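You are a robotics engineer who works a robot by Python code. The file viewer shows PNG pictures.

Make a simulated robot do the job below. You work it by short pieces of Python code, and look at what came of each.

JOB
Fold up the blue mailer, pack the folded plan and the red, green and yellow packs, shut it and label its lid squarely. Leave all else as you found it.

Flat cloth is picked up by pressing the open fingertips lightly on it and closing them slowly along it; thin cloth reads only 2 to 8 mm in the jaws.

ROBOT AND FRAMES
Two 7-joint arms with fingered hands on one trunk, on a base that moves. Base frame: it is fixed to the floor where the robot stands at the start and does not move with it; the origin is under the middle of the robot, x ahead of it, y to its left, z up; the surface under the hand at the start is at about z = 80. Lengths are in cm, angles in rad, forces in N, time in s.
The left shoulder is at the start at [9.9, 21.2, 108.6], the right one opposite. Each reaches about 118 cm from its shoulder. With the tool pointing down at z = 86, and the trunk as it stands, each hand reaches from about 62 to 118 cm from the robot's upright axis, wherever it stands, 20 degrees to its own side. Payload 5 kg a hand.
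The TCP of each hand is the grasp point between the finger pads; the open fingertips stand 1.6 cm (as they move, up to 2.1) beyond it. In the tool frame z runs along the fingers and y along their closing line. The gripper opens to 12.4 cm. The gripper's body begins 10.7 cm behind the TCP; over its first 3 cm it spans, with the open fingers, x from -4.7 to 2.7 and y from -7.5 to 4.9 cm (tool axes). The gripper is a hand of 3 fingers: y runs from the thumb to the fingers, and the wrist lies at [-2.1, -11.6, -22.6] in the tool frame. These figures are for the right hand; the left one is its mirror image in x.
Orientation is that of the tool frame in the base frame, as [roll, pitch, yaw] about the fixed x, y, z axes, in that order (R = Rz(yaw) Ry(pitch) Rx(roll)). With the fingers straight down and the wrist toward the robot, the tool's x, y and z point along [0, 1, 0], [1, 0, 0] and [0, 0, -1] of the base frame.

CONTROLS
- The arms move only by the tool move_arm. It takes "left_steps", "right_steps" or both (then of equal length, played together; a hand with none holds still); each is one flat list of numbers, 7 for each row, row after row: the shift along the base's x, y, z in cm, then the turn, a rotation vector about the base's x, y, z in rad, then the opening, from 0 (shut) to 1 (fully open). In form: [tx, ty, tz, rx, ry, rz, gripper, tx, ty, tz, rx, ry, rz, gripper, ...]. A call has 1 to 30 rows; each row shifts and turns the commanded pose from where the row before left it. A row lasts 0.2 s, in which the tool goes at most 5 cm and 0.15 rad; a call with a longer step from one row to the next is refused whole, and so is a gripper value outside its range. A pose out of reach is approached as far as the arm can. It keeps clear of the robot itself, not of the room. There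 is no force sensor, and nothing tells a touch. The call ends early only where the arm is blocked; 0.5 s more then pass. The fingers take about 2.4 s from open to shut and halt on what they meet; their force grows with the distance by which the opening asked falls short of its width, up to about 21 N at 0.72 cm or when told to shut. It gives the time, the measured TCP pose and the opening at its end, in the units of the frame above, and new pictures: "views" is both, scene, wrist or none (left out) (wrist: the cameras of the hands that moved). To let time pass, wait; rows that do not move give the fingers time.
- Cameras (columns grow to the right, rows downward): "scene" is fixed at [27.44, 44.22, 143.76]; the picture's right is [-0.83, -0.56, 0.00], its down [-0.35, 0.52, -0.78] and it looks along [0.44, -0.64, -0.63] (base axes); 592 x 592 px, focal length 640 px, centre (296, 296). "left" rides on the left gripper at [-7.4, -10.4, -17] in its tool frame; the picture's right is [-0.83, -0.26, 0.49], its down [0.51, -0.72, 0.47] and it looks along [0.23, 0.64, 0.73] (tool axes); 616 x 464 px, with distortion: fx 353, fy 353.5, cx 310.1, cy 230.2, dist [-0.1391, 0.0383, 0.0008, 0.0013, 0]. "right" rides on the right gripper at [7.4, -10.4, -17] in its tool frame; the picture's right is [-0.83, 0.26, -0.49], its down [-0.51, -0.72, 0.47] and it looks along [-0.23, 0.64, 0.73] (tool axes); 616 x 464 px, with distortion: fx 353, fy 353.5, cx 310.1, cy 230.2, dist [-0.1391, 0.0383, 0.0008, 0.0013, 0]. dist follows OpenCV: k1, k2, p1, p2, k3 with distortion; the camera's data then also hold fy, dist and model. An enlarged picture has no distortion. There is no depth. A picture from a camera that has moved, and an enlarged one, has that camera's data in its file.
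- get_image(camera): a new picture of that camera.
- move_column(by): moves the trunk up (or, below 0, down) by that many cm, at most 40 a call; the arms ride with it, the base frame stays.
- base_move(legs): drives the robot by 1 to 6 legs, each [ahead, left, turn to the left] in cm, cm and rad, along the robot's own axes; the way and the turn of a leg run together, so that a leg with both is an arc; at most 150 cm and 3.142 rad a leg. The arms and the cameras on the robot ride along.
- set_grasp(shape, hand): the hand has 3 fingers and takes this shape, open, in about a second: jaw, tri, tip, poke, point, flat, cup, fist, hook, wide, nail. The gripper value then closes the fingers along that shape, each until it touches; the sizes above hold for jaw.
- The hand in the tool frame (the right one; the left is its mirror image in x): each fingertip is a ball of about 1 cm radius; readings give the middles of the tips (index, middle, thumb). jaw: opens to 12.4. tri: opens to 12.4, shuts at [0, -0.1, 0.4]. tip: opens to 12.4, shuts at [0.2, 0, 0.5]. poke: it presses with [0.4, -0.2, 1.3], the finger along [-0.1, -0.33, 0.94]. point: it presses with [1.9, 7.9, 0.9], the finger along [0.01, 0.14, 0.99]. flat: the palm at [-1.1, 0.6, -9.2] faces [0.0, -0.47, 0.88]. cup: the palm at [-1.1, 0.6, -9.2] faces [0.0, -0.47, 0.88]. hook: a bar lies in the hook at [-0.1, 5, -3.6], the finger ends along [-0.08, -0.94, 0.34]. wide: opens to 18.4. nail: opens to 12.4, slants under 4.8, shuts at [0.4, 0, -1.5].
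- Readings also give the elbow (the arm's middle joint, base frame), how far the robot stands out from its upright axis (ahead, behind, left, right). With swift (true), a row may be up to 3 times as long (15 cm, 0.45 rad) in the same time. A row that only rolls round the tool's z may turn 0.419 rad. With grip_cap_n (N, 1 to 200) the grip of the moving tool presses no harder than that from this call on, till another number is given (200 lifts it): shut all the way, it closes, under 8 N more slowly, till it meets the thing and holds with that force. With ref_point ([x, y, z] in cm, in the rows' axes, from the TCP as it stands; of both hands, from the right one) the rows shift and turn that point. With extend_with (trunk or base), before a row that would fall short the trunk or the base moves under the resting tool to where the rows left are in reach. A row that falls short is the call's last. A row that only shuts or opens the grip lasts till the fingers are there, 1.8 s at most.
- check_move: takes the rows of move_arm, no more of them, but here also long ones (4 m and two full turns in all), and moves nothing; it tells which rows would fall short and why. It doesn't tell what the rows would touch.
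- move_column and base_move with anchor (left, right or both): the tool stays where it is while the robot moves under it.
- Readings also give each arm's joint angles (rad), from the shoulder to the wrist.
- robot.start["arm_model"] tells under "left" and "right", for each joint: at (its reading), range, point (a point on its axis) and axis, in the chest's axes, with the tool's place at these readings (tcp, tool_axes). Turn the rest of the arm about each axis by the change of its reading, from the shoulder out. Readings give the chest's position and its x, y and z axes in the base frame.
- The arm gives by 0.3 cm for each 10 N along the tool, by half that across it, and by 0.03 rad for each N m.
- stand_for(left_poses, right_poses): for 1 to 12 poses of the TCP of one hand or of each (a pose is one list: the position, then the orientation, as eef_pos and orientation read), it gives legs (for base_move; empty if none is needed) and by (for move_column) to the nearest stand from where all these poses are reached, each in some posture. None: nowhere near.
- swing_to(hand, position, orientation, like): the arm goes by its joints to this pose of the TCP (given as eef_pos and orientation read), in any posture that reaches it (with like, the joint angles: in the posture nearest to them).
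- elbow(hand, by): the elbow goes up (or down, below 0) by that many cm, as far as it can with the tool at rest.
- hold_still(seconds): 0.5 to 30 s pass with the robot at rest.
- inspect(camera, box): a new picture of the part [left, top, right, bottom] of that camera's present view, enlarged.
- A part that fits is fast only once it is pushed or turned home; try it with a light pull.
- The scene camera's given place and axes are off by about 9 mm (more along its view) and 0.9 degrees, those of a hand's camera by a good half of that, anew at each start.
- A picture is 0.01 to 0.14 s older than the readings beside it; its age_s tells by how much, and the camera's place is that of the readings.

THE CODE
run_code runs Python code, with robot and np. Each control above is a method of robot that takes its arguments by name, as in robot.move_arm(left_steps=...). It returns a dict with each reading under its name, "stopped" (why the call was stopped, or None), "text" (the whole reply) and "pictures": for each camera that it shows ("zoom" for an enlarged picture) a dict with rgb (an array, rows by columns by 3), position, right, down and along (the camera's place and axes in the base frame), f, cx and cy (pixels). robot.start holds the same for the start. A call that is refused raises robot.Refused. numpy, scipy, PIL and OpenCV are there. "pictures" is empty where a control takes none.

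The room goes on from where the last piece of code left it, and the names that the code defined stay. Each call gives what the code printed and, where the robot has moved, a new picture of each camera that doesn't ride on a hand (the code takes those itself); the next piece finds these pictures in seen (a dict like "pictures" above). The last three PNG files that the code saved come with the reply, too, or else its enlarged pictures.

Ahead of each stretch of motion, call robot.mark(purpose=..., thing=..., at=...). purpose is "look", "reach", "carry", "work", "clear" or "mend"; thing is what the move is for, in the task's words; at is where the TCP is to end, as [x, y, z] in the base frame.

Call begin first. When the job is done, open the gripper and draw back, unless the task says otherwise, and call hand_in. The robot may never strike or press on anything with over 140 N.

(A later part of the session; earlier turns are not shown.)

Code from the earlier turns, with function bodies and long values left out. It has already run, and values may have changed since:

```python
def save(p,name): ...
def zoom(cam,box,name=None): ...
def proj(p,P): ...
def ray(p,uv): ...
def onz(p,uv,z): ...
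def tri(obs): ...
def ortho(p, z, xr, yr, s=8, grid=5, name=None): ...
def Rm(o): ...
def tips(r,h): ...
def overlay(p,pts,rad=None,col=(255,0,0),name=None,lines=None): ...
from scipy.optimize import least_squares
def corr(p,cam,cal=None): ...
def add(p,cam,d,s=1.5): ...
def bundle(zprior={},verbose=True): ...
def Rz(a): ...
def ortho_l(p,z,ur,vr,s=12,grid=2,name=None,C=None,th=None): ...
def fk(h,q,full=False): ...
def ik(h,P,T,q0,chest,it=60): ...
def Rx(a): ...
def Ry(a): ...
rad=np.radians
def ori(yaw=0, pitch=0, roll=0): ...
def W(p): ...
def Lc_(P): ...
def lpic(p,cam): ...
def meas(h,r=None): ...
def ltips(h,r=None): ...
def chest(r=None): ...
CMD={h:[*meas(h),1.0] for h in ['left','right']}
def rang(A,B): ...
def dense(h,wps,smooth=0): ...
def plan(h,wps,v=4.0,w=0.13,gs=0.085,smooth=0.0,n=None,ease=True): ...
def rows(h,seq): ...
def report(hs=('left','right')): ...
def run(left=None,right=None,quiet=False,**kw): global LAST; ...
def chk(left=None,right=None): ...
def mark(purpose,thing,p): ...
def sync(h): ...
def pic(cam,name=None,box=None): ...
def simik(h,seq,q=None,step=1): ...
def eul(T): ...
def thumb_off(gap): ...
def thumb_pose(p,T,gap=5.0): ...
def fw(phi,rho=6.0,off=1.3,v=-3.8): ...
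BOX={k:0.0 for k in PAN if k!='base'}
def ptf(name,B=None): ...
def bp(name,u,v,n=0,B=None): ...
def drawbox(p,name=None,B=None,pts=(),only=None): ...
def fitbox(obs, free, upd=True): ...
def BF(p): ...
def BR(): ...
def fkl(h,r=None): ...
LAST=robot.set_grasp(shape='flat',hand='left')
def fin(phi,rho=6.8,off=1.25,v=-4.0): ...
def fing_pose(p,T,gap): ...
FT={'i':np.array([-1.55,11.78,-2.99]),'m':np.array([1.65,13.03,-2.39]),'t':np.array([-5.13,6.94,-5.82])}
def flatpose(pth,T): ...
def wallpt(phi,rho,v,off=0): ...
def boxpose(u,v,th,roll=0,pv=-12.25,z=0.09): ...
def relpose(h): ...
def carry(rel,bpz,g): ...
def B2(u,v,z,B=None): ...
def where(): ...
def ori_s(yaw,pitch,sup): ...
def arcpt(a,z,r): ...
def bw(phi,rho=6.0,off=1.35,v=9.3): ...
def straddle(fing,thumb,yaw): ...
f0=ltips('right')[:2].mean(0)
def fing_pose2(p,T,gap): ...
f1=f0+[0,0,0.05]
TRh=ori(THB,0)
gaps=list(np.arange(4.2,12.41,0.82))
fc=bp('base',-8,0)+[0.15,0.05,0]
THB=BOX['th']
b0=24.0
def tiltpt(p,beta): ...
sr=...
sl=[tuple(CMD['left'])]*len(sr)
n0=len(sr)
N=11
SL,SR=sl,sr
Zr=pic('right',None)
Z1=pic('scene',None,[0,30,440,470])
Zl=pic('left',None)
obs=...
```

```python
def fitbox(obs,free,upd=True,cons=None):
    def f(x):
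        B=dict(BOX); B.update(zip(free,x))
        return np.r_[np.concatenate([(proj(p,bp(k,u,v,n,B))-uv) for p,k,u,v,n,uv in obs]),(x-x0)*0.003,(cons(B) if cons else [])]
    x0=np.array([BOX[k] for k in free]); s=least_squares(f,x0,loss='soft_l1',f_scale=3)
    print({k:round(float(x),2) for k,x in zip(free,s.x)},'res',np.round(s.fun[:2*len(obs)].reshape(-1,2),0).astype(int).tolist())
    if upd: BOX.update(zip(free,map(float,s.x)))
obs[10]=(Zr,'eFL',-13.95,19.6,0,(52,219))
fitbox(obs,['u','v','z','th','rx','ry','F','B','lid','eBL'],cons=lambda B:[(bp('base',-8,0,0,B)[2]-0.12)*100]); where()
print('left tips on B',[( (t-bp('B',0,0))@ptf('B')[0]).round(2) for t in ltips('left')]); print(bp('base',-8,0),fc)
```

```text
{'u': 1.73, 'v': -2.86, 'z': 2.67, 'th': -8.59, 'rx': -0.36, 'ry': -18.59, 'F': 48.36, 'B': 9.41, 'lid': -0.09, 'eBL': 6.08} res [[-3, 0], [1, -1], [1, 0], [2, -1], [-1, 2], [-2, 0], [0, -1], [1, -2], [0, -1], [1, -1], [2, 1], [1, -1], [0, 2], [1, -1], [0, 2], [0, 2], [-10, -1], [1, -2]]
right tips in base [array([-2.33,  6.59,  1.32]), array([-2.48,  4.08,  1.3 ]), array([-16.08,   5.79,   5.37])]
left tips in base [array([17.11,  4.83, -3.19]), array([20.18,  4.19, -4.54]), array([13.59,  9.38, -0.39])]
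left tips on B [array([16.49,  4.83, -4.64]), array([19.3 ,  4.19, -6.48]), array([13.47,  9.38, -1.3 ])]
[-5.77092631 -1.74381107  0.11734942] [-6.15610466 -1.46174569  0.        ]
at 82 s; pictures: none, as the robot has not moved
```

```python
dsh=np.array([0.3,-0.25,0])
SL=[(p+dsh,T,g) for p,T,g in SL]
run(SL[n0+4:n0+7],SR[n0+4:n0+7])
e=meas('right')[0]-CMD['right'][0]
if e[2]<1.5: run(SL[n0+7:],SR[n0+7:])
Zr=pic('right',None); Z1=pic('scene',None,[0,30,440,470]); Zl=pic('left',None)
save(Z1,'a.png'); save(Zr,'b.png'); save(Zl,'c.png')
```

```text
left tcp [19.13  9.35 -2.81] err [-0.25  0.07 -0.12] rot [0.004 0.011 0.   ] gap 0.0 tips [[18.57, -0.67, 3.46], [21.75, -1.86, 3.17], [14.84, 4.45, 5.22]] q [1.82, 0.211, -0.539, 0.532, 1.562, -1.524, -1.381]
right tcp [-6.82  4.22  2.66] err [-0.01 -0.04  0.97] rot [-0.013 -0.047 -0.005] gap 11.87 tips [[0.36, 3.96, 2.17], [-0.08, 1.66, 2.09], [-13.93, 5.38, 2.46]] q [1.962, 0.461, -1.384, 2.0, 0.763, -1.758, 1.548]
left tcp [16.53  9.62 -1.8 ] err [-0.08 -0.05 -0.05] rot [0.01  0.009 0.005] gap 0.0 tips [[15.49, -0.25, 4.09], [18.53, -1.7, 4.2], [11.73, 4.81, 6.1]] q [1.721, 0.3, -0.555, 0.817, 1.593, -1.511, -1.283]
right tcp [-6.63  4.26  2.08] err [0.15 0.01 0.53] rot [-0.005 -0.026 -0.002] gap 11.87 tips [[0.52, 4.02, 1.34], [0.35, 1.68, 1.25], [-13.75, 5.4, 2.14]] q [1.957, 0.461, -1.372, 1.983, 0.792, -1.749, 1.534]
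at 84 s; pictures: scene, a.png, b.png, c.png
```

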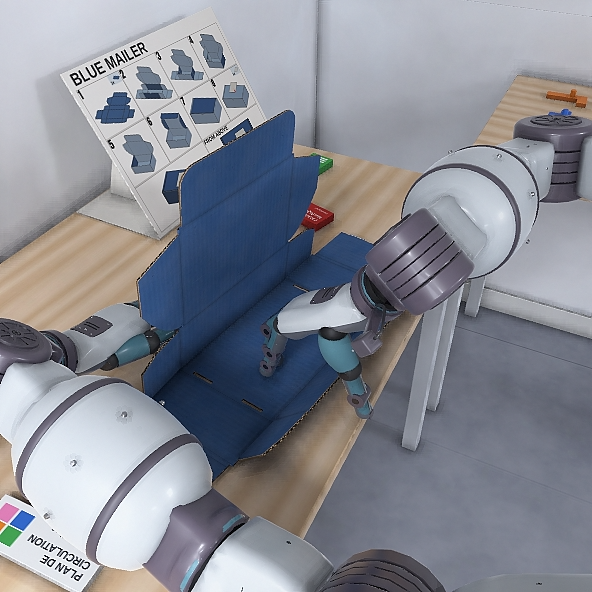

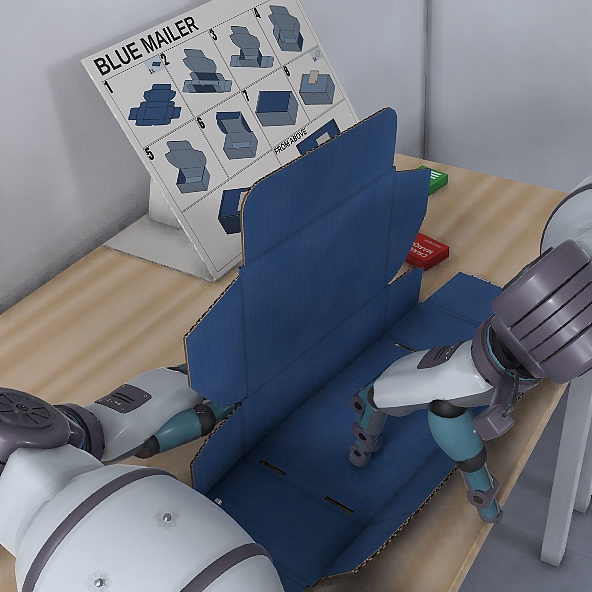

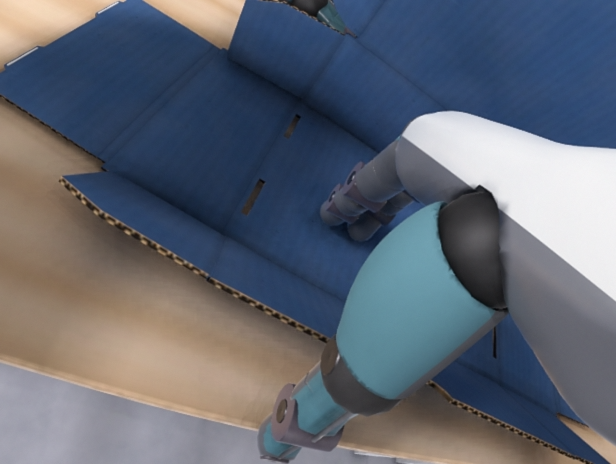

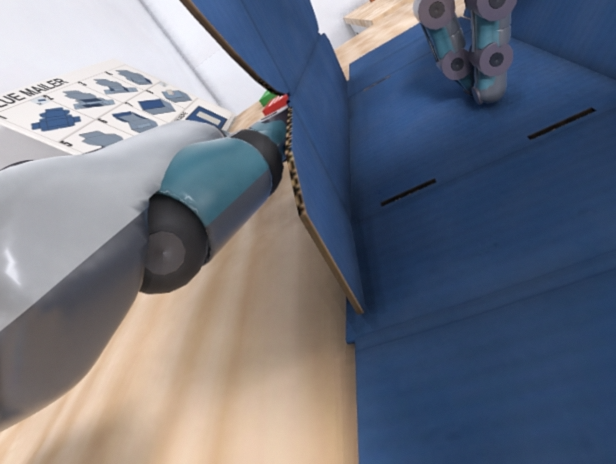

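```python
BOX.update(ry=0,rx=0,z=0.09,B=88,u=2)
obs=[(Z1,'dR',28.2,-18.17,0,(428,167)),(Z1,'lid',31.4,-11.25,0,(395,170)),(Z1,'lid',31.4,11.25,0,(240,265)),(Z1,'eBR',14.0,-19.6,0,(422,267)),(Z1,'eBL',14.0,19.6,0,(192,464)),(Z1,'base',-2.6,11.48,0,(327,496)),(Z1,'base',5.83,11.5,0,(264,460)),(Z1,'lid',16,11.3,0,(246,398)),(Z1,'dL',28.2,18.17,0,(186,337)),(Z1,'iR',7.35,-28.52,0,(459,272)),
(Zr,'iL',7.35,28.52,0,(130,0)),(Zr,'eFL',-13.95,19.6,0,(61,177)),(Zr,'oL',-8.08,20.1,0,(100,172)),(Zl,'base',5.83,11.5,0,(382,202)),(Zl,'oL',8.08,20.1,0,(347,340)),(Zl,'eBL',8.7,19.6,0,(364,311)),(Zl,'eBL',14.0,19.6,0,(303,212))]
fitbox(obs,['u','v','th','F','B','lid','eBL']); where()
print('left tips on B',[( (t-bp('B',0,0))@ptf('B')[0]).round(2) for t in ltips('left')])
drawbox(Z1,'a.png',pts=ltips('left'))
```

```text
{'u': 2.22, 'v': -2.8, 'th': -8.23, 'F': 49.51, 'B': 94.38, 'lid': 1.59, 'eBL': 5.64} res [[1, 0], [0, -5], [1, 2], [1, -1], [-1, 0], [2, -1], [-1, -1], [0, -3], [-2, 0], [1, 1], [3, -2], [1, 0], [3, 0], [1, 1], [2, 0], [2, 4], [1, 7]]
right tips in base [array([-2.66,  6.51,  1.25]), array([-2.49,  4.17,  1.16]), array([-16.97,   5.83,   2.05])]
left tips in base [array([12.77,  4.42,  4.  ]), array([15.98,  3.42,  4.11]), array([8.32, 8.9 , 6.01])]
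left tips on B [array([11.77,  4.42, -5.22]), array([11.64,  3.42, -8.44]), array([14.12,  8.9 , -0.94])]
at 84 s; pictures: a.png
```

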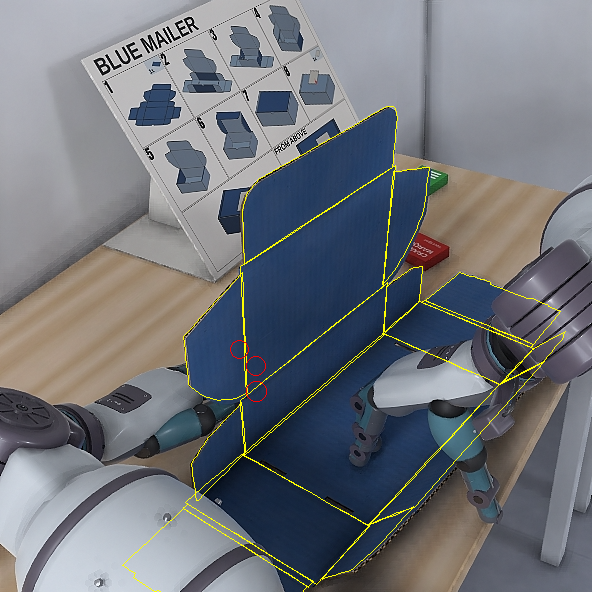

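```python
def lw(phi,pitch=17,rho=6.2,off=1.05,v=8.9): return flatpose(BF(bw(phi,rho,off,v)+[0,0,0.15]),ori_s(-88,pitch,-3))
sl=plan('left',[lw(108,19),lw(120,18),lw(132,17)],v=1.1,smooth=0.3)
p,T,g=CMD['right']; f=p+T@np.array([-0.35,7.15,0.45])
sr=plan('right',[fing_pose2(f+[0,0,-0.1],ori(THB,-1),12.4)],n=3)
mark('work','blue mailer back wall',lw(145)[0])
run(sl,sr); print(LAST['left_fingertips'])
run(plan('left',[lw(139,16),lw(146,15)],v=0.6,ease=False),None); report(['right']); print(LAST['left_fingertips'])
Zr=pic('right',None); Z1=pic('scene',None,[60,60,500,500]); Zl=pic('left',None)
save(Z1,'a.png'); save(Zr,'b.png'); save(Zl,'c.png')
```

```text
left tcp [13.25 10.6  -1.97] err [-0.18  0.13 -0.06] rot [0.002 0.007 0.006] gap 0.0 tips [[11.78, 0.19, 3.84], [14.96, -0.99, 3.6], [8.01, 5.46, 5.41]] q [1.627, 0.377, -0.552, 1.061, 1.564, -1.485, -1.197]
right tcp [-6.66  4.3   1.77] err [0.16 0.04 0.69] rot [-0.003 -0.029  0.001] gap 11.87 tips [[0.53, 4.09, 1.42], [0.37, 1.74, 1.34], [-13.77, 5.42, 1.43]] q [1.95, 0.468, -1.395, 2.011, 0.724, -1.744, 1.555]
[[-1.62, 11.61, -2.63], [1.49, 12.75, -1.89], [-5.1, 6.93, -5.86]]
left tcp [12.12 10.97 -2.27] err [-0.11  0.07  0.44] rot [-0.015  0.014  0.004] gap 0.0 tips [[10.71, 0.56, 3.21], [13.87, -0.72, 3.08], [7.6, 5.5, 5.21]] q [1.607, 0.393, -0.557, 1.103, 1.557, -1.491, -1.171]
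right tcp [-6.65  4.35  1.8 ] err [0.17 0.09 0.72] rot [-0.003 -0.027  0.001] gap 11.87 tips [[0.54, 4.14, 1.44], [0.37, 1.74, 1.36], [-13.76, 5.47, 1.48]] q [1.951, 0.466, -1.393, 2.009, 0.728, -1.745, 1.553]
[[-1.61, 11.47, -2.51], [1.49, 12.75, -1.89], [-4.45, 7.18, -5.92]]
at 87 s; pictures: scene, a.png, b.png, c.png
```

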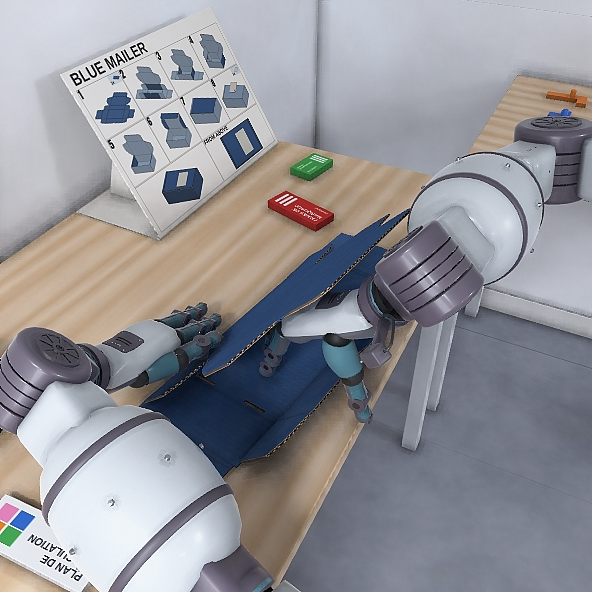

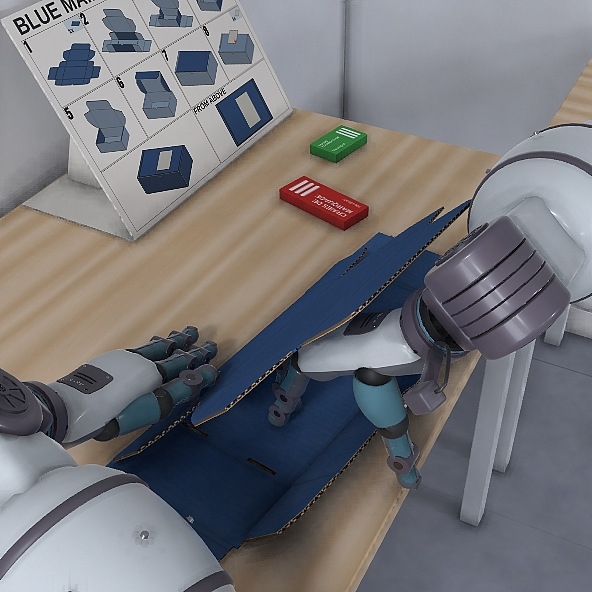

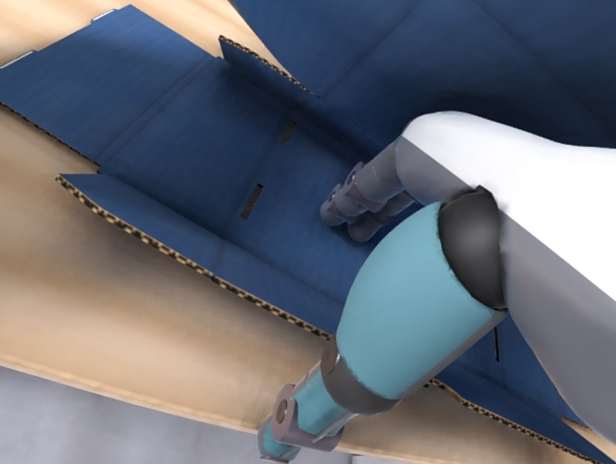

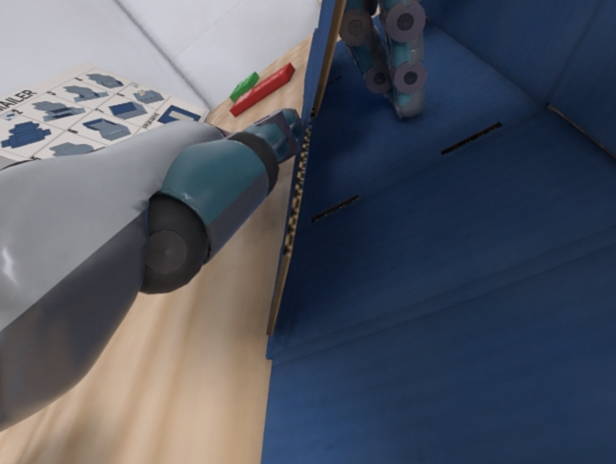

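```python
BOX.update(B=130,lid=-5,eBL=0)
fitbox([(Zr,'eBL',14.0,19.6,0,(221,38)),(Zl,'eBL',14.0,19.6,0,(291,255)),(Z1,'lid',16,11.3,0,(197,421)),(Z1,'dR',28.2,-18.17,0,(443,208)),(Z1,'dL',28.2,18.17,0,(228,409))][:2]+[(Z1,'dR',28.2,-18.17,0,(443,208))],['B','lid'])
drawbox(Z1,'c.png')
sl=plan('left',[lw(125,17),lw(105,19),lw(88,20),lw(78,20)],v=1.8,smooth=0.3)
mark('clear','blue mailer back wall',sl[-1][0])
run(sl,None)
Zr=pic('right',None); Z1=pic('scene',None,[0,30,440,470]); Zl=pic('left',None)
BOX.update(B=78,lid=0)
drawbox(Z1,'a.png'); drawbox(Zl,'b.png')
```

```text
{'B': 136.29, 'lid': -2.9} res [[-2, 1], [-2, 9], [0, 0]]
left tcp [18.8   9.23 -1.55] err [-0.28 -0.02  0.07] rot [0.002 0.002 0.002] gap 0.0 tips [[17.44, -0.65, 4.23], [20.39, -2.07, 4.62], [13.77, 4.38, 6.03]] q [1.761, 0.262, -0.538, 0.723, 1.567, -1.494, -1.379]
at 89 s; pictures: scene, c.png, a.png, b.png
```

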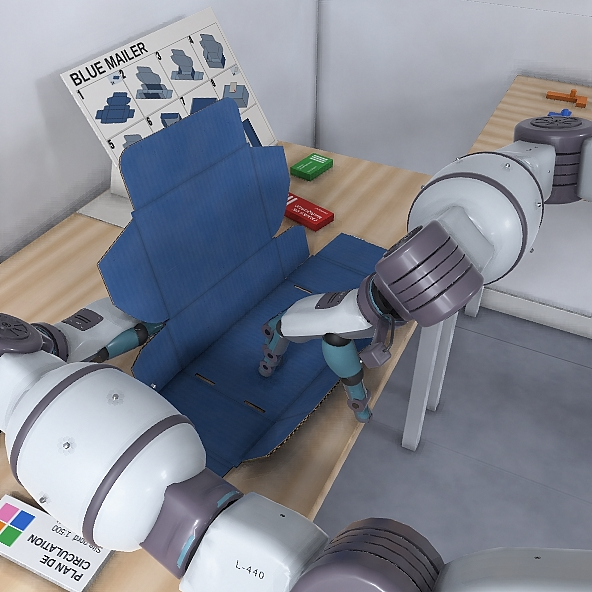

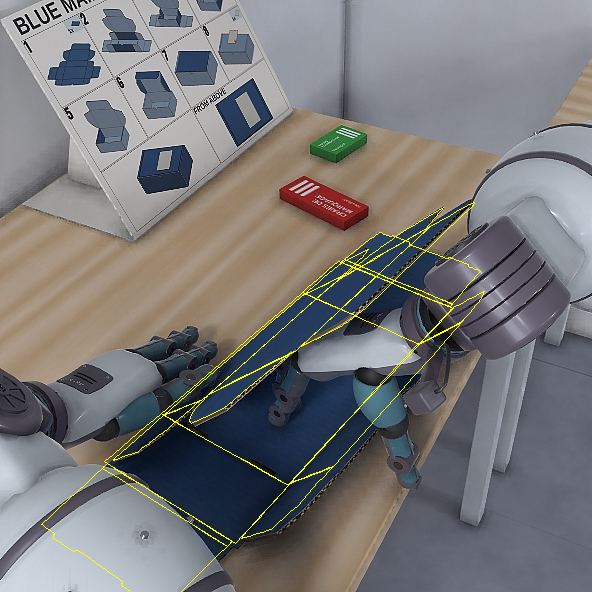

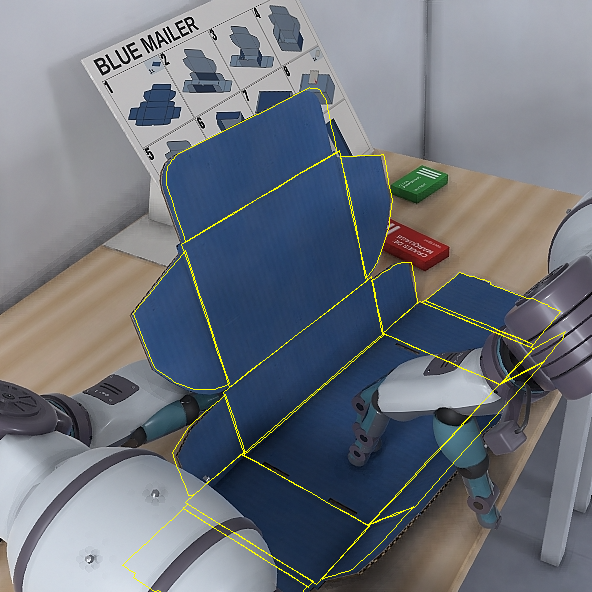

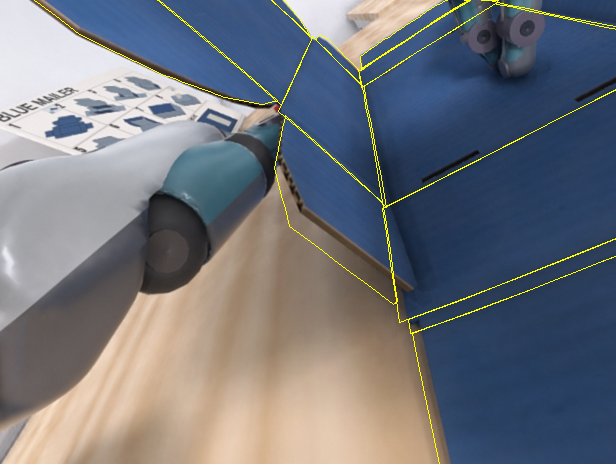

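```python
sl=plan('left',[lw(66,20),lw(54,19,rho=6.3)],v=1.4,ease=False)
mark('clear','blue mailer back wall',sl[-1][0])
run(sl,None)
Zr=pic('right',None); Z1=pic('scene',None,[0,30,440,470]); Zl=pic('left',None)
BOX.update(B=58,lid=0,eBL=6)
drawbox(Z1,'a.png'); drawbox(Zl,'b.png')
```

```text
left tcp [21.17  8.99 -2.9 ] err [-0.11 -0.08  0.01] rot [-0.     0.004 -0.003] gap 0.0 tips [[19.66, -1.12, 3.18], [22.75, -2.4, 3.1], [15.71, 4.17, 4.57]] q [1.848, 0.195, -0.548, 0.494, 1.548, -1.492, -1.499]
at 90 s; pictures: scene, a.png, b.png
```

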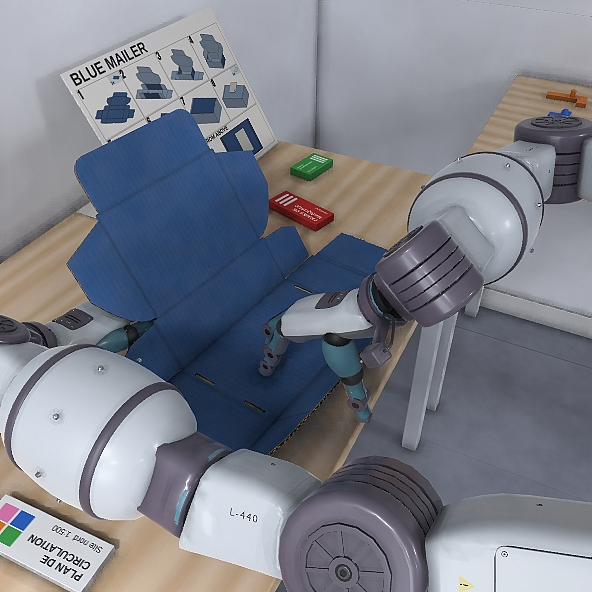

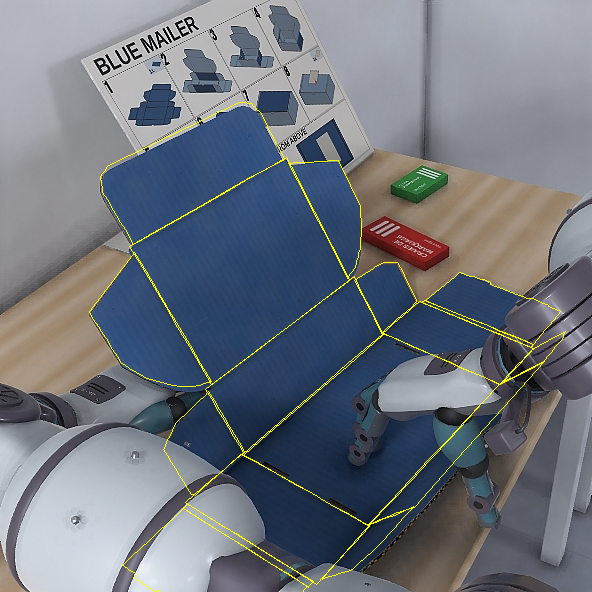

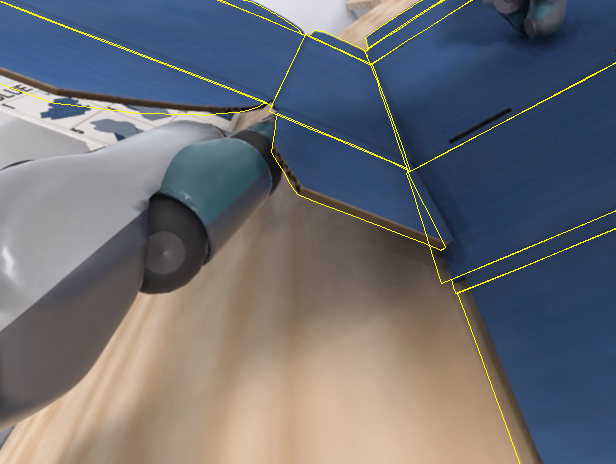

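```python
BOX.update(B=58); THB=BOX['th']
def tcp_hold(pb,z): p=BF([pb[0],pb[1],0]); p[2]=z; return p
TRh=ori(THB,0.5)
p0=CMD['right'][0]
sr=plan('right',[(p0+[-0.5,-0.5,7.5],ori(THB,0),1.0),(tcp_hold([-1.5,-19],10.0),TRh,0.9),(tcp_hold([0,-25.2],7.0),TRh,10.5/12.4),(tcp_hold([0,-25.2],2.6),TRh,10.5/12.4)],v=3.5,smooth=0.9)
sr+=[(tcp_hold([0,-25.2],z),TRh,10.5/12.4) for z in (1.8,1.2,0.8)]
mark('reach','blue mailer side panel',sr[-1][0]); chk(None,sr)
run(None,sr)
Z1=pic('scene',None,[0,30,500,530]); drawbox(Z1,'a.png'); where()
```

```text
every row is in reach
right fingertips at the last pose, as now bent (base frame): [[73.7, -33.8, 80.6], [73.7, -36.3, 80.4], [59.3, -34.5, 80.6]]
right tcp [ -1.25 -27.79   1.61] err [ 0.14 -0.05  0.81] rot [ 0.002 -0.008 -0.001] gap 10.39 tips [[5.01, -27.92, 1.19], [4.72, -30.22, 1.28], [-7.5, -26.82, 1.19]] q [1.864, 1.059, -1.265, 2.012, 0.845, -1.332, 1.115]
right tips in base [array([  6.35, -24.46,   1.1 ]), array([  6.4 , -26.78,   1.19]), array([ -6.18, -25.16,   1.1 ])]
left tips in base [array([17.  ,  4.04,  3.17]), array([20.22,  3.33,  3.01]), array([12.44,  8.92,  4.48])]
at 94 s; pictures: scene, a.png
```

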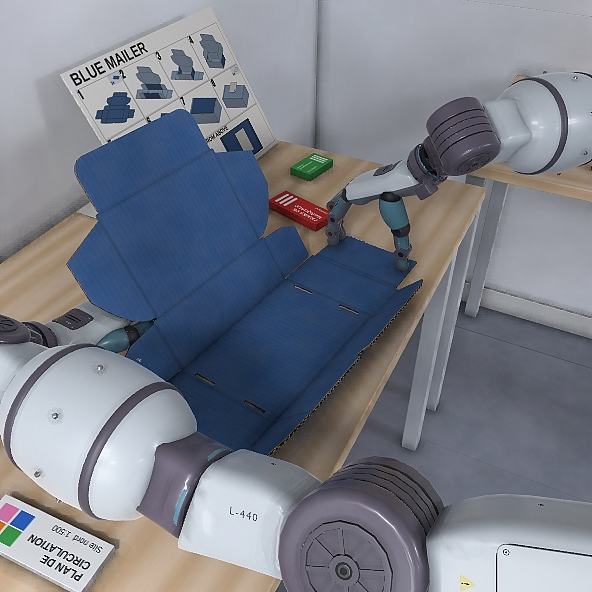

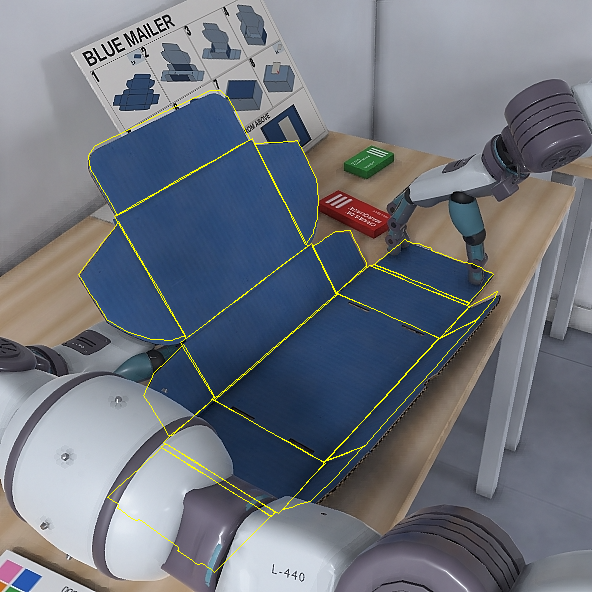

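```python
def lw2(phi,rho,pitch,sup,off=1.05,v=8.6): return flatpose(BF(bw(phi,rho,off,v)+[0,0,0.15]),ori_s(-88,pitch,sup))
Te=ori_s(-88,8,-25); print({k:(Te@(v-FT['t'])).round(1) for k,v in FT.items()},'wrist',(Te@(np.array([2.1,-11.6,-22.6])-FT['t'])).round(1),'cam',(Te@(np.array([-7.4,-10.4,-17])-FT['t'])).round(1))
wp=[lw2(70,6.3,19,-3),lw2(90,6.4,18,-4),lw2(110,6.4,17,-6),lw2(130,6.6,14,-10),lw2(145,7.8,11,-17),lw2(158,9.8,9,-22),lw2(168,11,8,-25)]
sl=plan('left',wp,v=1.8,w=0.08,smooth=0.3); print(len(sl)); chk(sl,None)
mark('work','blue mailer back wall',lw2(178,11.3,8,-25)[0])
run(sl,None)
Z1=pic('scene','a.png',[60,150,500,590]); Zr=pic('right','b.png'); Zl=pic('left','c.png')
```

```text
{'i': array([ 4.3, -5. , -0.4]), 'm': array([ 7.4, -6.3,  0.6]), 't': array([0., 0., 0.])} wrist [-0.1 20.7 15.8] cam [-6.4 18.5  6.9]
11
every row is in reach
left fingertips at the last pose, as now bent (base frame): [[69.4, -5.1, 82.7], [72.6, -5.8, 83.5], [64.4, -0.8, 83.5]]
left tcp [ 8.000e+00  1.245e+01 -1.000e-02] err [-0.21  0.06  0.51] rot [-0.022  0.02   0.011] gap 0.0 tips [[5.37, 1.39, 3.33], [8.46, 0.18, 4.18], [1.26, 5.86, 4.52]] q [1.447, 0.565, -0.559, 1.581, 1.374, -1.271, -1.129]
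at 97 s; pictures: scene, a.png, b.png, c.png
```

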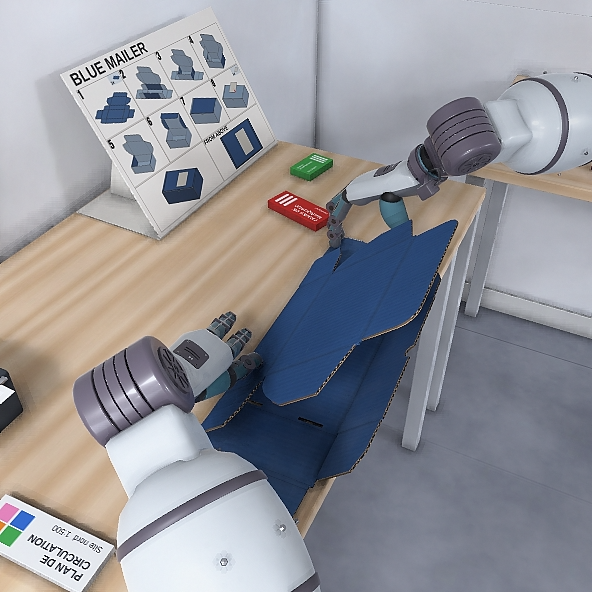

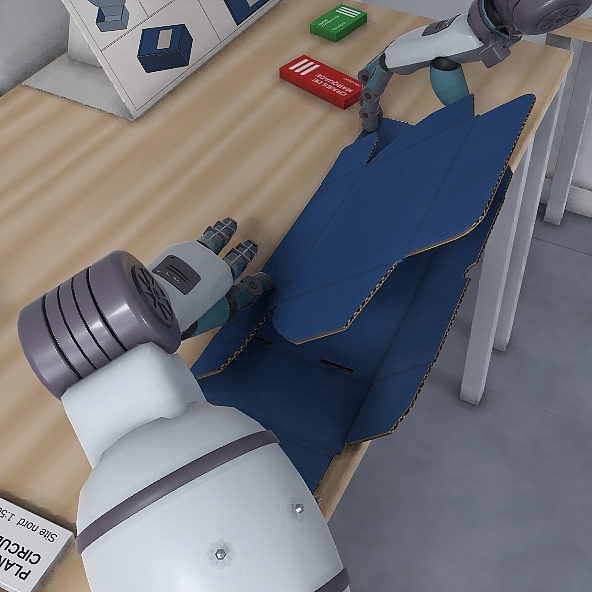

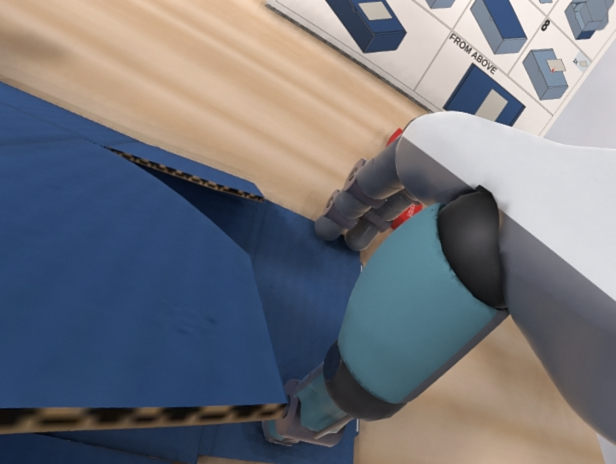

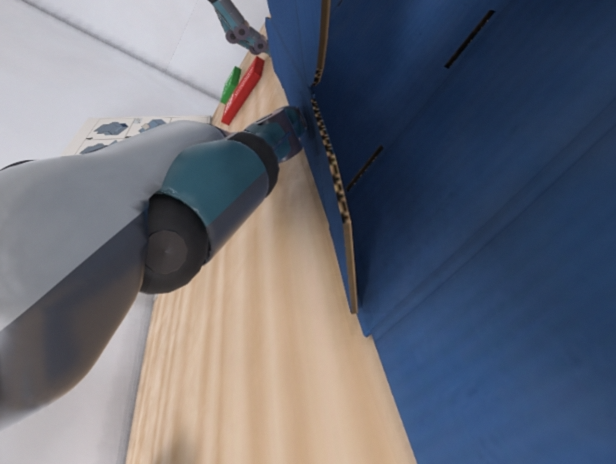

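```python
BOX.update(B=140,lid=0,eBL=0,u=-2,th=2,v=-2.8)
obs=[(Z1,'dR',28.2,-18.17,0,(473,95)),(Z1,'dL',28.2,18.17,0,(346,328)),(Z1,'dL',22.65,18.17,0,(297,343)),(Z1,'lid',31.4,11.25,0,(398,263)),(Z1,'eBL',14.0,19.6,0,(217,375)),(Z1,'eFL',-13.95,19.6,0,(390,432)),(Z1,'eFL',-8.7,19.6,0,(349,443)),(Z1,'base',-2.6,11.48,0,(323,359)),(Z1,'base',-5.8,11.47,0,(353,369)),(Z1,'F',-15.73,12.1,0,(420,382)),
(Zl,'oL',8.08,20.1,0,(366,335)),(Zl,'eBL',8.7,19.6,0,(357,313)),(Zl,'eBL',14.0,19.6,0,(350,222)),(Zl,'base',-5.8,11.47,0,(489,10)),(Zr,'dR',28.2,-18.17,0,(286,402)),(Zr,'dR',22.65,-18.17,0,(250,256))]
fitbox(obs,['u','v','th','F','B','lid','eBL','dR']); where(); report(['right'])
print('left tips on B',[( (t-bp('B',0,0))@ptf('B')[0]).round(2) for t in ltips('left')])
print('right cam on dR',((Zr['position']-bp('dR',0,0))@ptf('dR')[0]).round(1))
drawbox(Z1,'a.png',pts=ltips('left')); pic('scene','b.png',[330,130,490,290])
```

```text
{'u': -2.99, 'v': -2.88, 'th': 3.97, 'F': 47.24, 'B': 137.22, 'lid': 2.59, 'eBL': -4.74, 'dR': 1.82} res [[-3, 0], [-1, 1], [-1, 1], [8, -1], [-1, -5], [0, 0], [-1, 2], [-2, -1], [0, 0], [12, -24], [4, 3], [2, 9], [1, 11], [4, 4], [3, 1], [1, 2]]
right tips in base [array([  5.78, -25.26,   0.99]), array([  5.9 , -27.62,   1.16]), array([ -6.46, -23.63,   1.21])]
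left tips in base [array([8.63, 3.68, 3.24]), array([11.63,  2.26,  4.09]), array([4.85, 8.42, 4.43])]
right tcp [ -1.33 -27.67   1.61] err [0.05 0.07 0.81] rot [ 0.002 -0.006  0.009] gap 10.45 tips [[4.53, -27.68, 1.08], [4.81, -30.03, 1.25], [-7.79, -26.9, 1.3]] q [1.866, 1.061, -1.264, 2.014, 0.848, -1.326, 1.107]
left tips on B [array([ 9.84,  3.68, -3.06]), array([ 8.22,  2.26, -5.73]), array([13.43,  8.42, -1.37])]
right cam on dR [ 32.  -15.7  -3.1]
at 97 s; pictures: a.png, b.png
```

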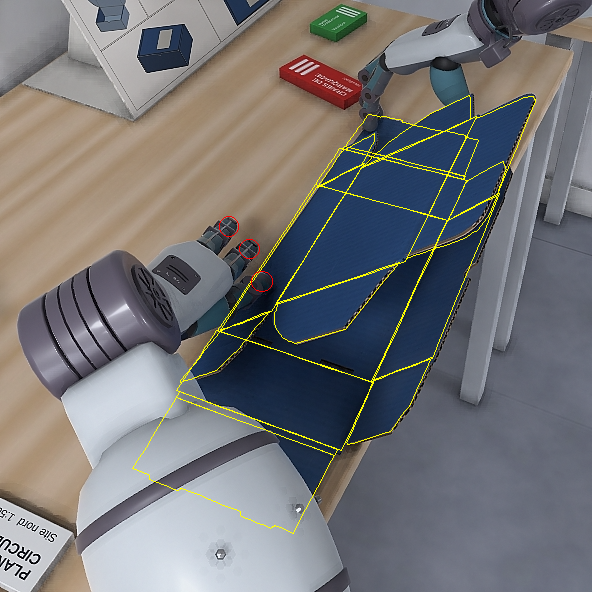

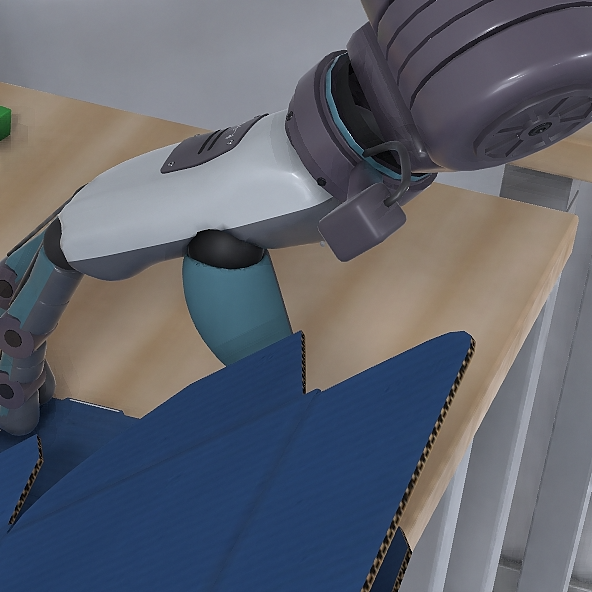

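```python
THB=BOX['th']; FT['m']=np.array([1.49,12.75,-1.89]); FT['i']=np.array([-1.6,11.75,-2.85])
def lw3(phi,rho,pitch,sup,off=1.1,v=8.6): return flatpose(BF(bw(phi,rho,off,v)+[0,0,0.15]),ori_s(-88+THB*0.5,pitch,sup))
def earpose(front,theta,phi,T,s=1,rho=4.5,r=5.2,off=1.35,tipsd=None):
    tipsd=tipsd or (FT['i'],FT['m'])
    sg=-1 if front else 1; a=rad(phi); t=rad(theta)
    w=np.array([sg*np.cos(a),0,np.sin(a)]); n=np.array([-sg*np.sin(a),0,np.cos(a)]); sv=np.array([0,s,0.])
    e=sv*np.cos(t)+n*np.sin(t); m=sv*np.sin(t)-n*np.cos(t)
    R=BR(); d=[R.T@T@x for x in tipsd]; mid=np.mean(d,0); lead=min((x-mid)@m for x in d)
    c=np.array([sg*8,s*11.95,0])+rho*w+r*e+(off-lead)*m
    return (BF(c-mid),T,1.0)
TE=ori_s(-88+THB,17,0)
wp=[lw3(128,6.2,11,-17),lw3(105,6.3,15,-8),lw3(80,6.3,18,-2,v=9.5),lw3(60,6.2,18,0,off=1.7,v=12),earpose(False,0,56,TE,off=2.0,r=5.6)]
sl=plan('left',wp,v=2.2,w=0.09,smooth=0.4); print(len(sl)); chk(sl,None)
mark('reach','blue mailer back left ear',sl[-1][0])
run(sl,None)
BOX.update(B=58,lid=0,eBL=0,dR=0)
Z1=pic('scene',None,[0,30,500,530]); drawbox(Z1,'a.png',pts=ltips('left')); Zr=pic('right',None); drawbox(Zr,'b.png',pts=ltips('left')); Zl=pic('left',None); drawbox(Zl,'c.png')
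```

```text
14
every row is in reach
left fingertips at the last pose, as now bent (base frame): [[69.6, 10.0, 81.9], [72.9, 9.4, 81.7], [65.4, 14.3, 83.9]]
left tcp [ 7.92 26.51 -3.94] err [-0.15 -0.02  0.03] rot [ 0.    -0.001 -0.002] gap 0.0 tips [[7.3, 16.18, 1.92], [10.59, 15.08, 1.59], [3.33, 21.12, 3.6]] q [1.499, 0.6, -0.461, 1.161, 1.672, -1.559, -1.227]
at 100 s; pictures: scene, a.png, b.png, c.png
```

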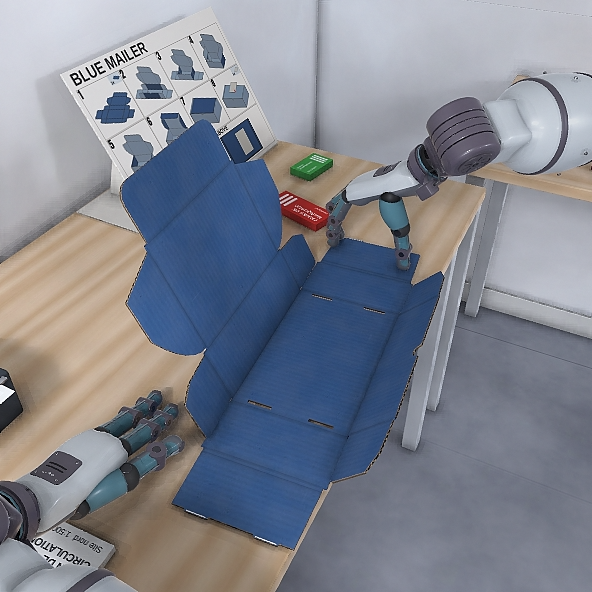

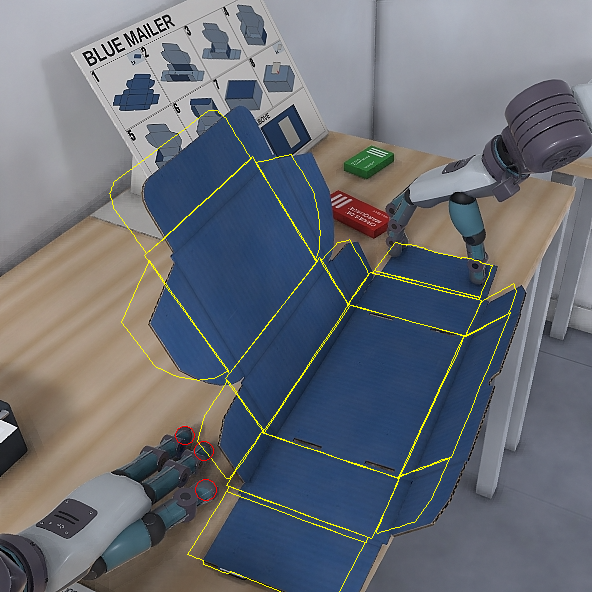

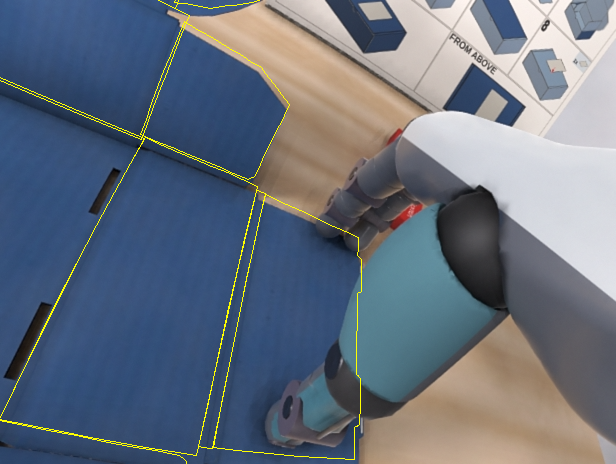

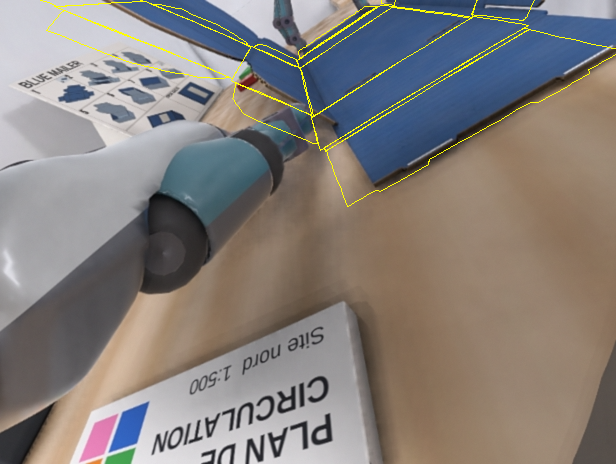

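```python
obs=[(Z1,'dR',28.2,-18.17,0,(311,153)),(Z1,'lid',31.4,-11.25,0,(255,160)),(Z1,'dL',28.2,18.17,0,(148,324)),(Z1,'lid',31.4,11.25,0,(170,254)),(Z1,'eBR',14.0,-19.6,0,(358,242)),(Z1,'eBL',14.0,19.6,0,(219,442)),(Z1,'eFL',-13.95,19.6,0,(433,522)),(Z1,'eFL',-8.7,19.6,0,(393,535)),(Z1,'base',-2.6,11.48,0,(366,459)),(Z1,'base',-5.8,11.47,0,(395,466)),(Z1,'base',5.83,11.5,0,(296,438)),(Z1,'iL',7.35,28.52,0,(204,559)),(Z1,'eFR',-13.95,-19.6,0,(521,286)),(Z1,'lid',16,11.3,0,(243,378)),
(Zr,'base',8.1,-12.2,0,(143,151)),(Zr,'eBR',14.0,-19.6,0,(286,110)),(Zl,'iL',7.35,28.52,0,(373,182))]
fitbox(obs,['u','v','th','F','B','lid','eBL']); where()
drawbox(Z1,'a.png',pts=ltips('left'))
```

```text
{'u': -4.14, 'v': -3.3, 'th': 4.95, 'F': 46.42, 'B': 59.62, 'lid': 4.91, 'eBL': 6.56} res [[-3, 0], [17, -6], [-2, 0], [-1, 1], [-1, -2], [0, 1], [0, 1], [1, 0], [1, 0], [1, 1], [-1, -2], [0, 0], [1, -2], [-1, -2], [-1, -2], [4, 4], [2, 6]]
right tips in base [array([  6.89, -25.04,   1.18]), array([  6.6 , -27.26,   1.11]), array([ -5.6 , -23.24,   1.13])]
left tips in base [array([13.07, 18.42,  1.83]), array([16.26, 17.04,  1.5 ]), array([ 9.55, 23.69,  3.51])]
at 100 s; pictures: a.png
```

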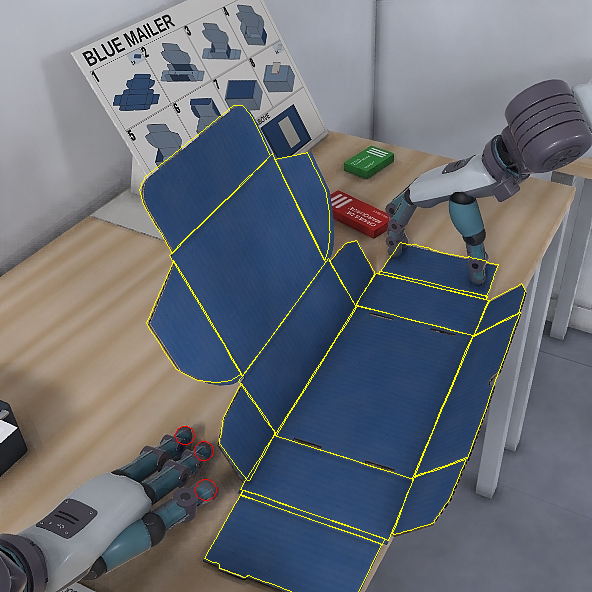

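```python
THB=BOX['th']; TE=ori_s(-88+THB,17,0)
def earpath(front,phi0,T,s=1,ths=(8,25,45,65,85,105,128),**k): return [earpose(front,t,phi0+12*np.cos(rad(t))*min(1,t/25),T,s=s,**k) for t in ths]
wp=earpath(False,60,TE,rho=4.6,r=5.0)
for w in wp: print([(BR().T@(w[0]+w[1]@FT[k]-BF([0,0,0]))).round(1) for k in 'imt'])
sl=plan('left',wp,v=1.7,smooth=0.3); chk(sl,None)
mark('work','blue mailer back left ear',sl[-1][0])
run(sl,None)
BOX.update(B=52,eBL=128)
Z1=pic('scene',None,[100,230,400,530]); drawbox(Z1,'a.png',pts=ltips('left')); Zl=pic('left',None); drawbox(Zl,'c.png')
```

```text
[array([10.3, 17.9,  3.5]), array([13.5, 16.7,  2.9]), array([ 6.6, 23.2,  5. ])]
[array([ 8.1, 18.1,  4.6]), array([11.3, 17. ,  4. ]), array([ 4.4, 23.5,  6. ])]
[array([ 6.2, 17.5,  5.4]), array([ 9.3, 16.4,  4.7]), array([ 2.5, 22.8,  6.8])]
[array([ 4.8, 16. ,  6.1]), array([ 8. , 14.9,  5.5]), array([ 1.1, 21.3,  7.6])]
[array([ 4.4, 14.7,  6.7]), array([ 7.6, 13.6,  6. ]), array([ 0.7, 20.1,  8.1])]
[array([ 4.4, 13.4,  7.1]), array([ 7.5, 12.3,  6.5]), array([ 0.7, 18.8,  8.6])]
[array([ 4.8, 11.5,  7.4]), array([ 7.9, 10.4,  6.7]), array([ 1.1, 16.9,  8.8])]
every row is in reach
left fingertips at the last pose, as now bent (base frame): [[62.7, 1.7, 87.3], [66.0, 1.1, 86.9], [58.0, 6.0, 89.0]]
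left tcp [-0.3  19.23  1.45] err [-0.26  0.1   0.16] rot [-0.003  0.002  0.001] gap 0.0 tips [[-0.68, 8.66, 7.84], [2.61, 7.64, 7.83], [-4.76, 13.78, 9.02]] q [1.384, 0.665, -0.438, 1.573, 1.679, -1.473, -0.92]
at 103 s; pictures: scene, a.png, c.png
```

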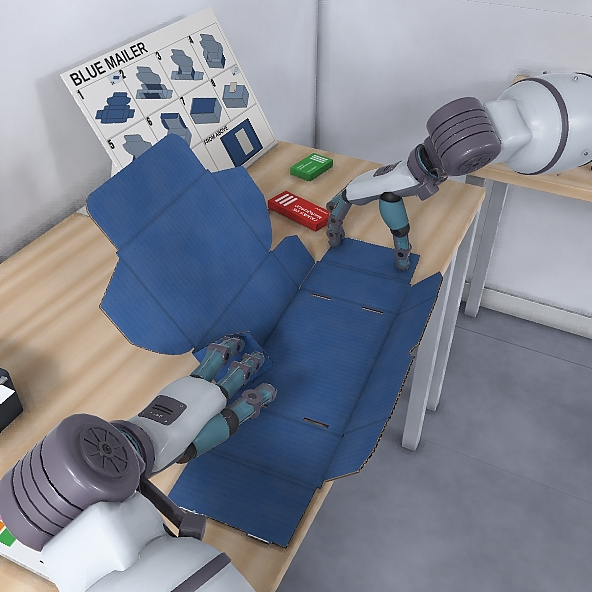

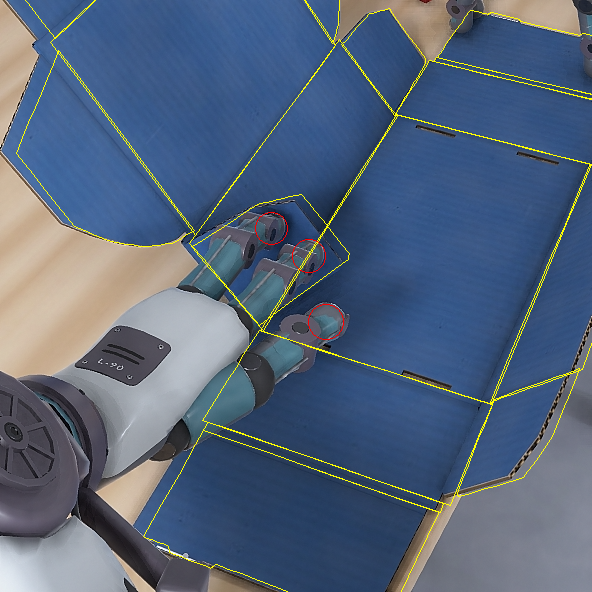

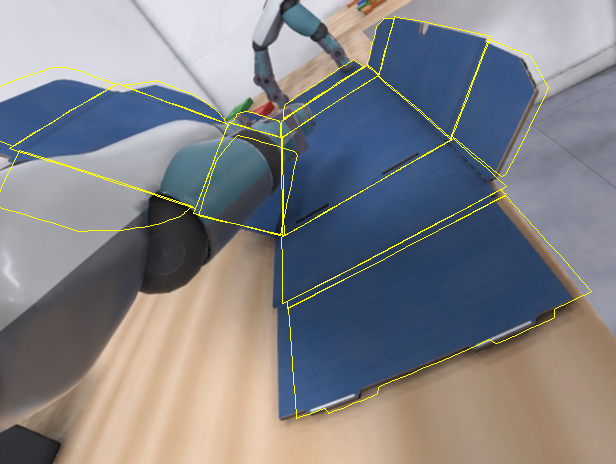

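```python
def midpose(pb,T): return (BF(pb)-T@(FT['i']+FT['m'])/2,T,1.0)
wp=[earpose(False,95,56,TE,rho=4.6,r=5.6,off=1.6),midpose([4.0,19.5,6.2],TE),midpose([-4,22.8,5.5],TE),midpose([-13.5,22.8,3.4],TE),earpose(True,0,44,TE,rho=4.8,r=5.6,off=2.0)]
for w in wp: print([(BR().T@(w[0]+w[1]@FT[k]-BF([0,0,0]))).round(1) for k in 'imt'])
sl=plan('left',wp,v=3.0,smooth=0.5); chk(sl,None)
mark('reach','blue mailer front left ear',sl[-1][0])
run(sl,None)
BOX.update(B=58,eBL=58)
Z1=pic('scene',None,[60,190,460,590]); drawbox(Z1,'a.png',pts=ltips('left')); Zl=pic('left',None); drawbox(Zl,'c.png'); Zr=pic('right',None); drawbox(Zr,'b.png')
```

```text
[array([ 4.2, 14.3,  7.4]), array([ 7.3, 13.2,  6.7]), array([ 0.5, 19.6,  8.8])]
[array([ 2.4, 20.1,  6.5]), array([ 5.6, 18.9,  5.9]), array([-1.3, 25.4,  7.9])]
[array([-5.6, 23.4,  5.8]), array([-2.4, 22.2,  5.2]), array([-9.3, 28.7,  7.2])]
[array([-15.1,  23.4,   3.7]), array([-11.9,  22.2,   3.1]), array([-18.8,  28.7,   5.1])]
[array([-15. ,  18.1,   1.6]), array([-11.9,  17. ,   1. ]), array([-18.7,  23.5,   3. ])]
every row is in reach
left fingertips at the last pose, as now bent (base frame): [[41.9, 3.6, 82.0], [45.4, 3.1, 82.3], [37.3, 8.2, 83.2]]
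left tcp [-20.5   23.93  -4.45] err [-0.18 -0.04  0.03] rot [-0.001  0.001 -0.001] gap 0.0 tips [[-20.91, 13.35, 1.91], [-17.62, 12.39, 1.71], [-24.98, 18.47, 3.11]] q [0.829, 0.953, -0.169, 2.054, 1.789, -1.3, -0.915]
at 106 s; pictures: scene, a.png, c.png, b.png
```

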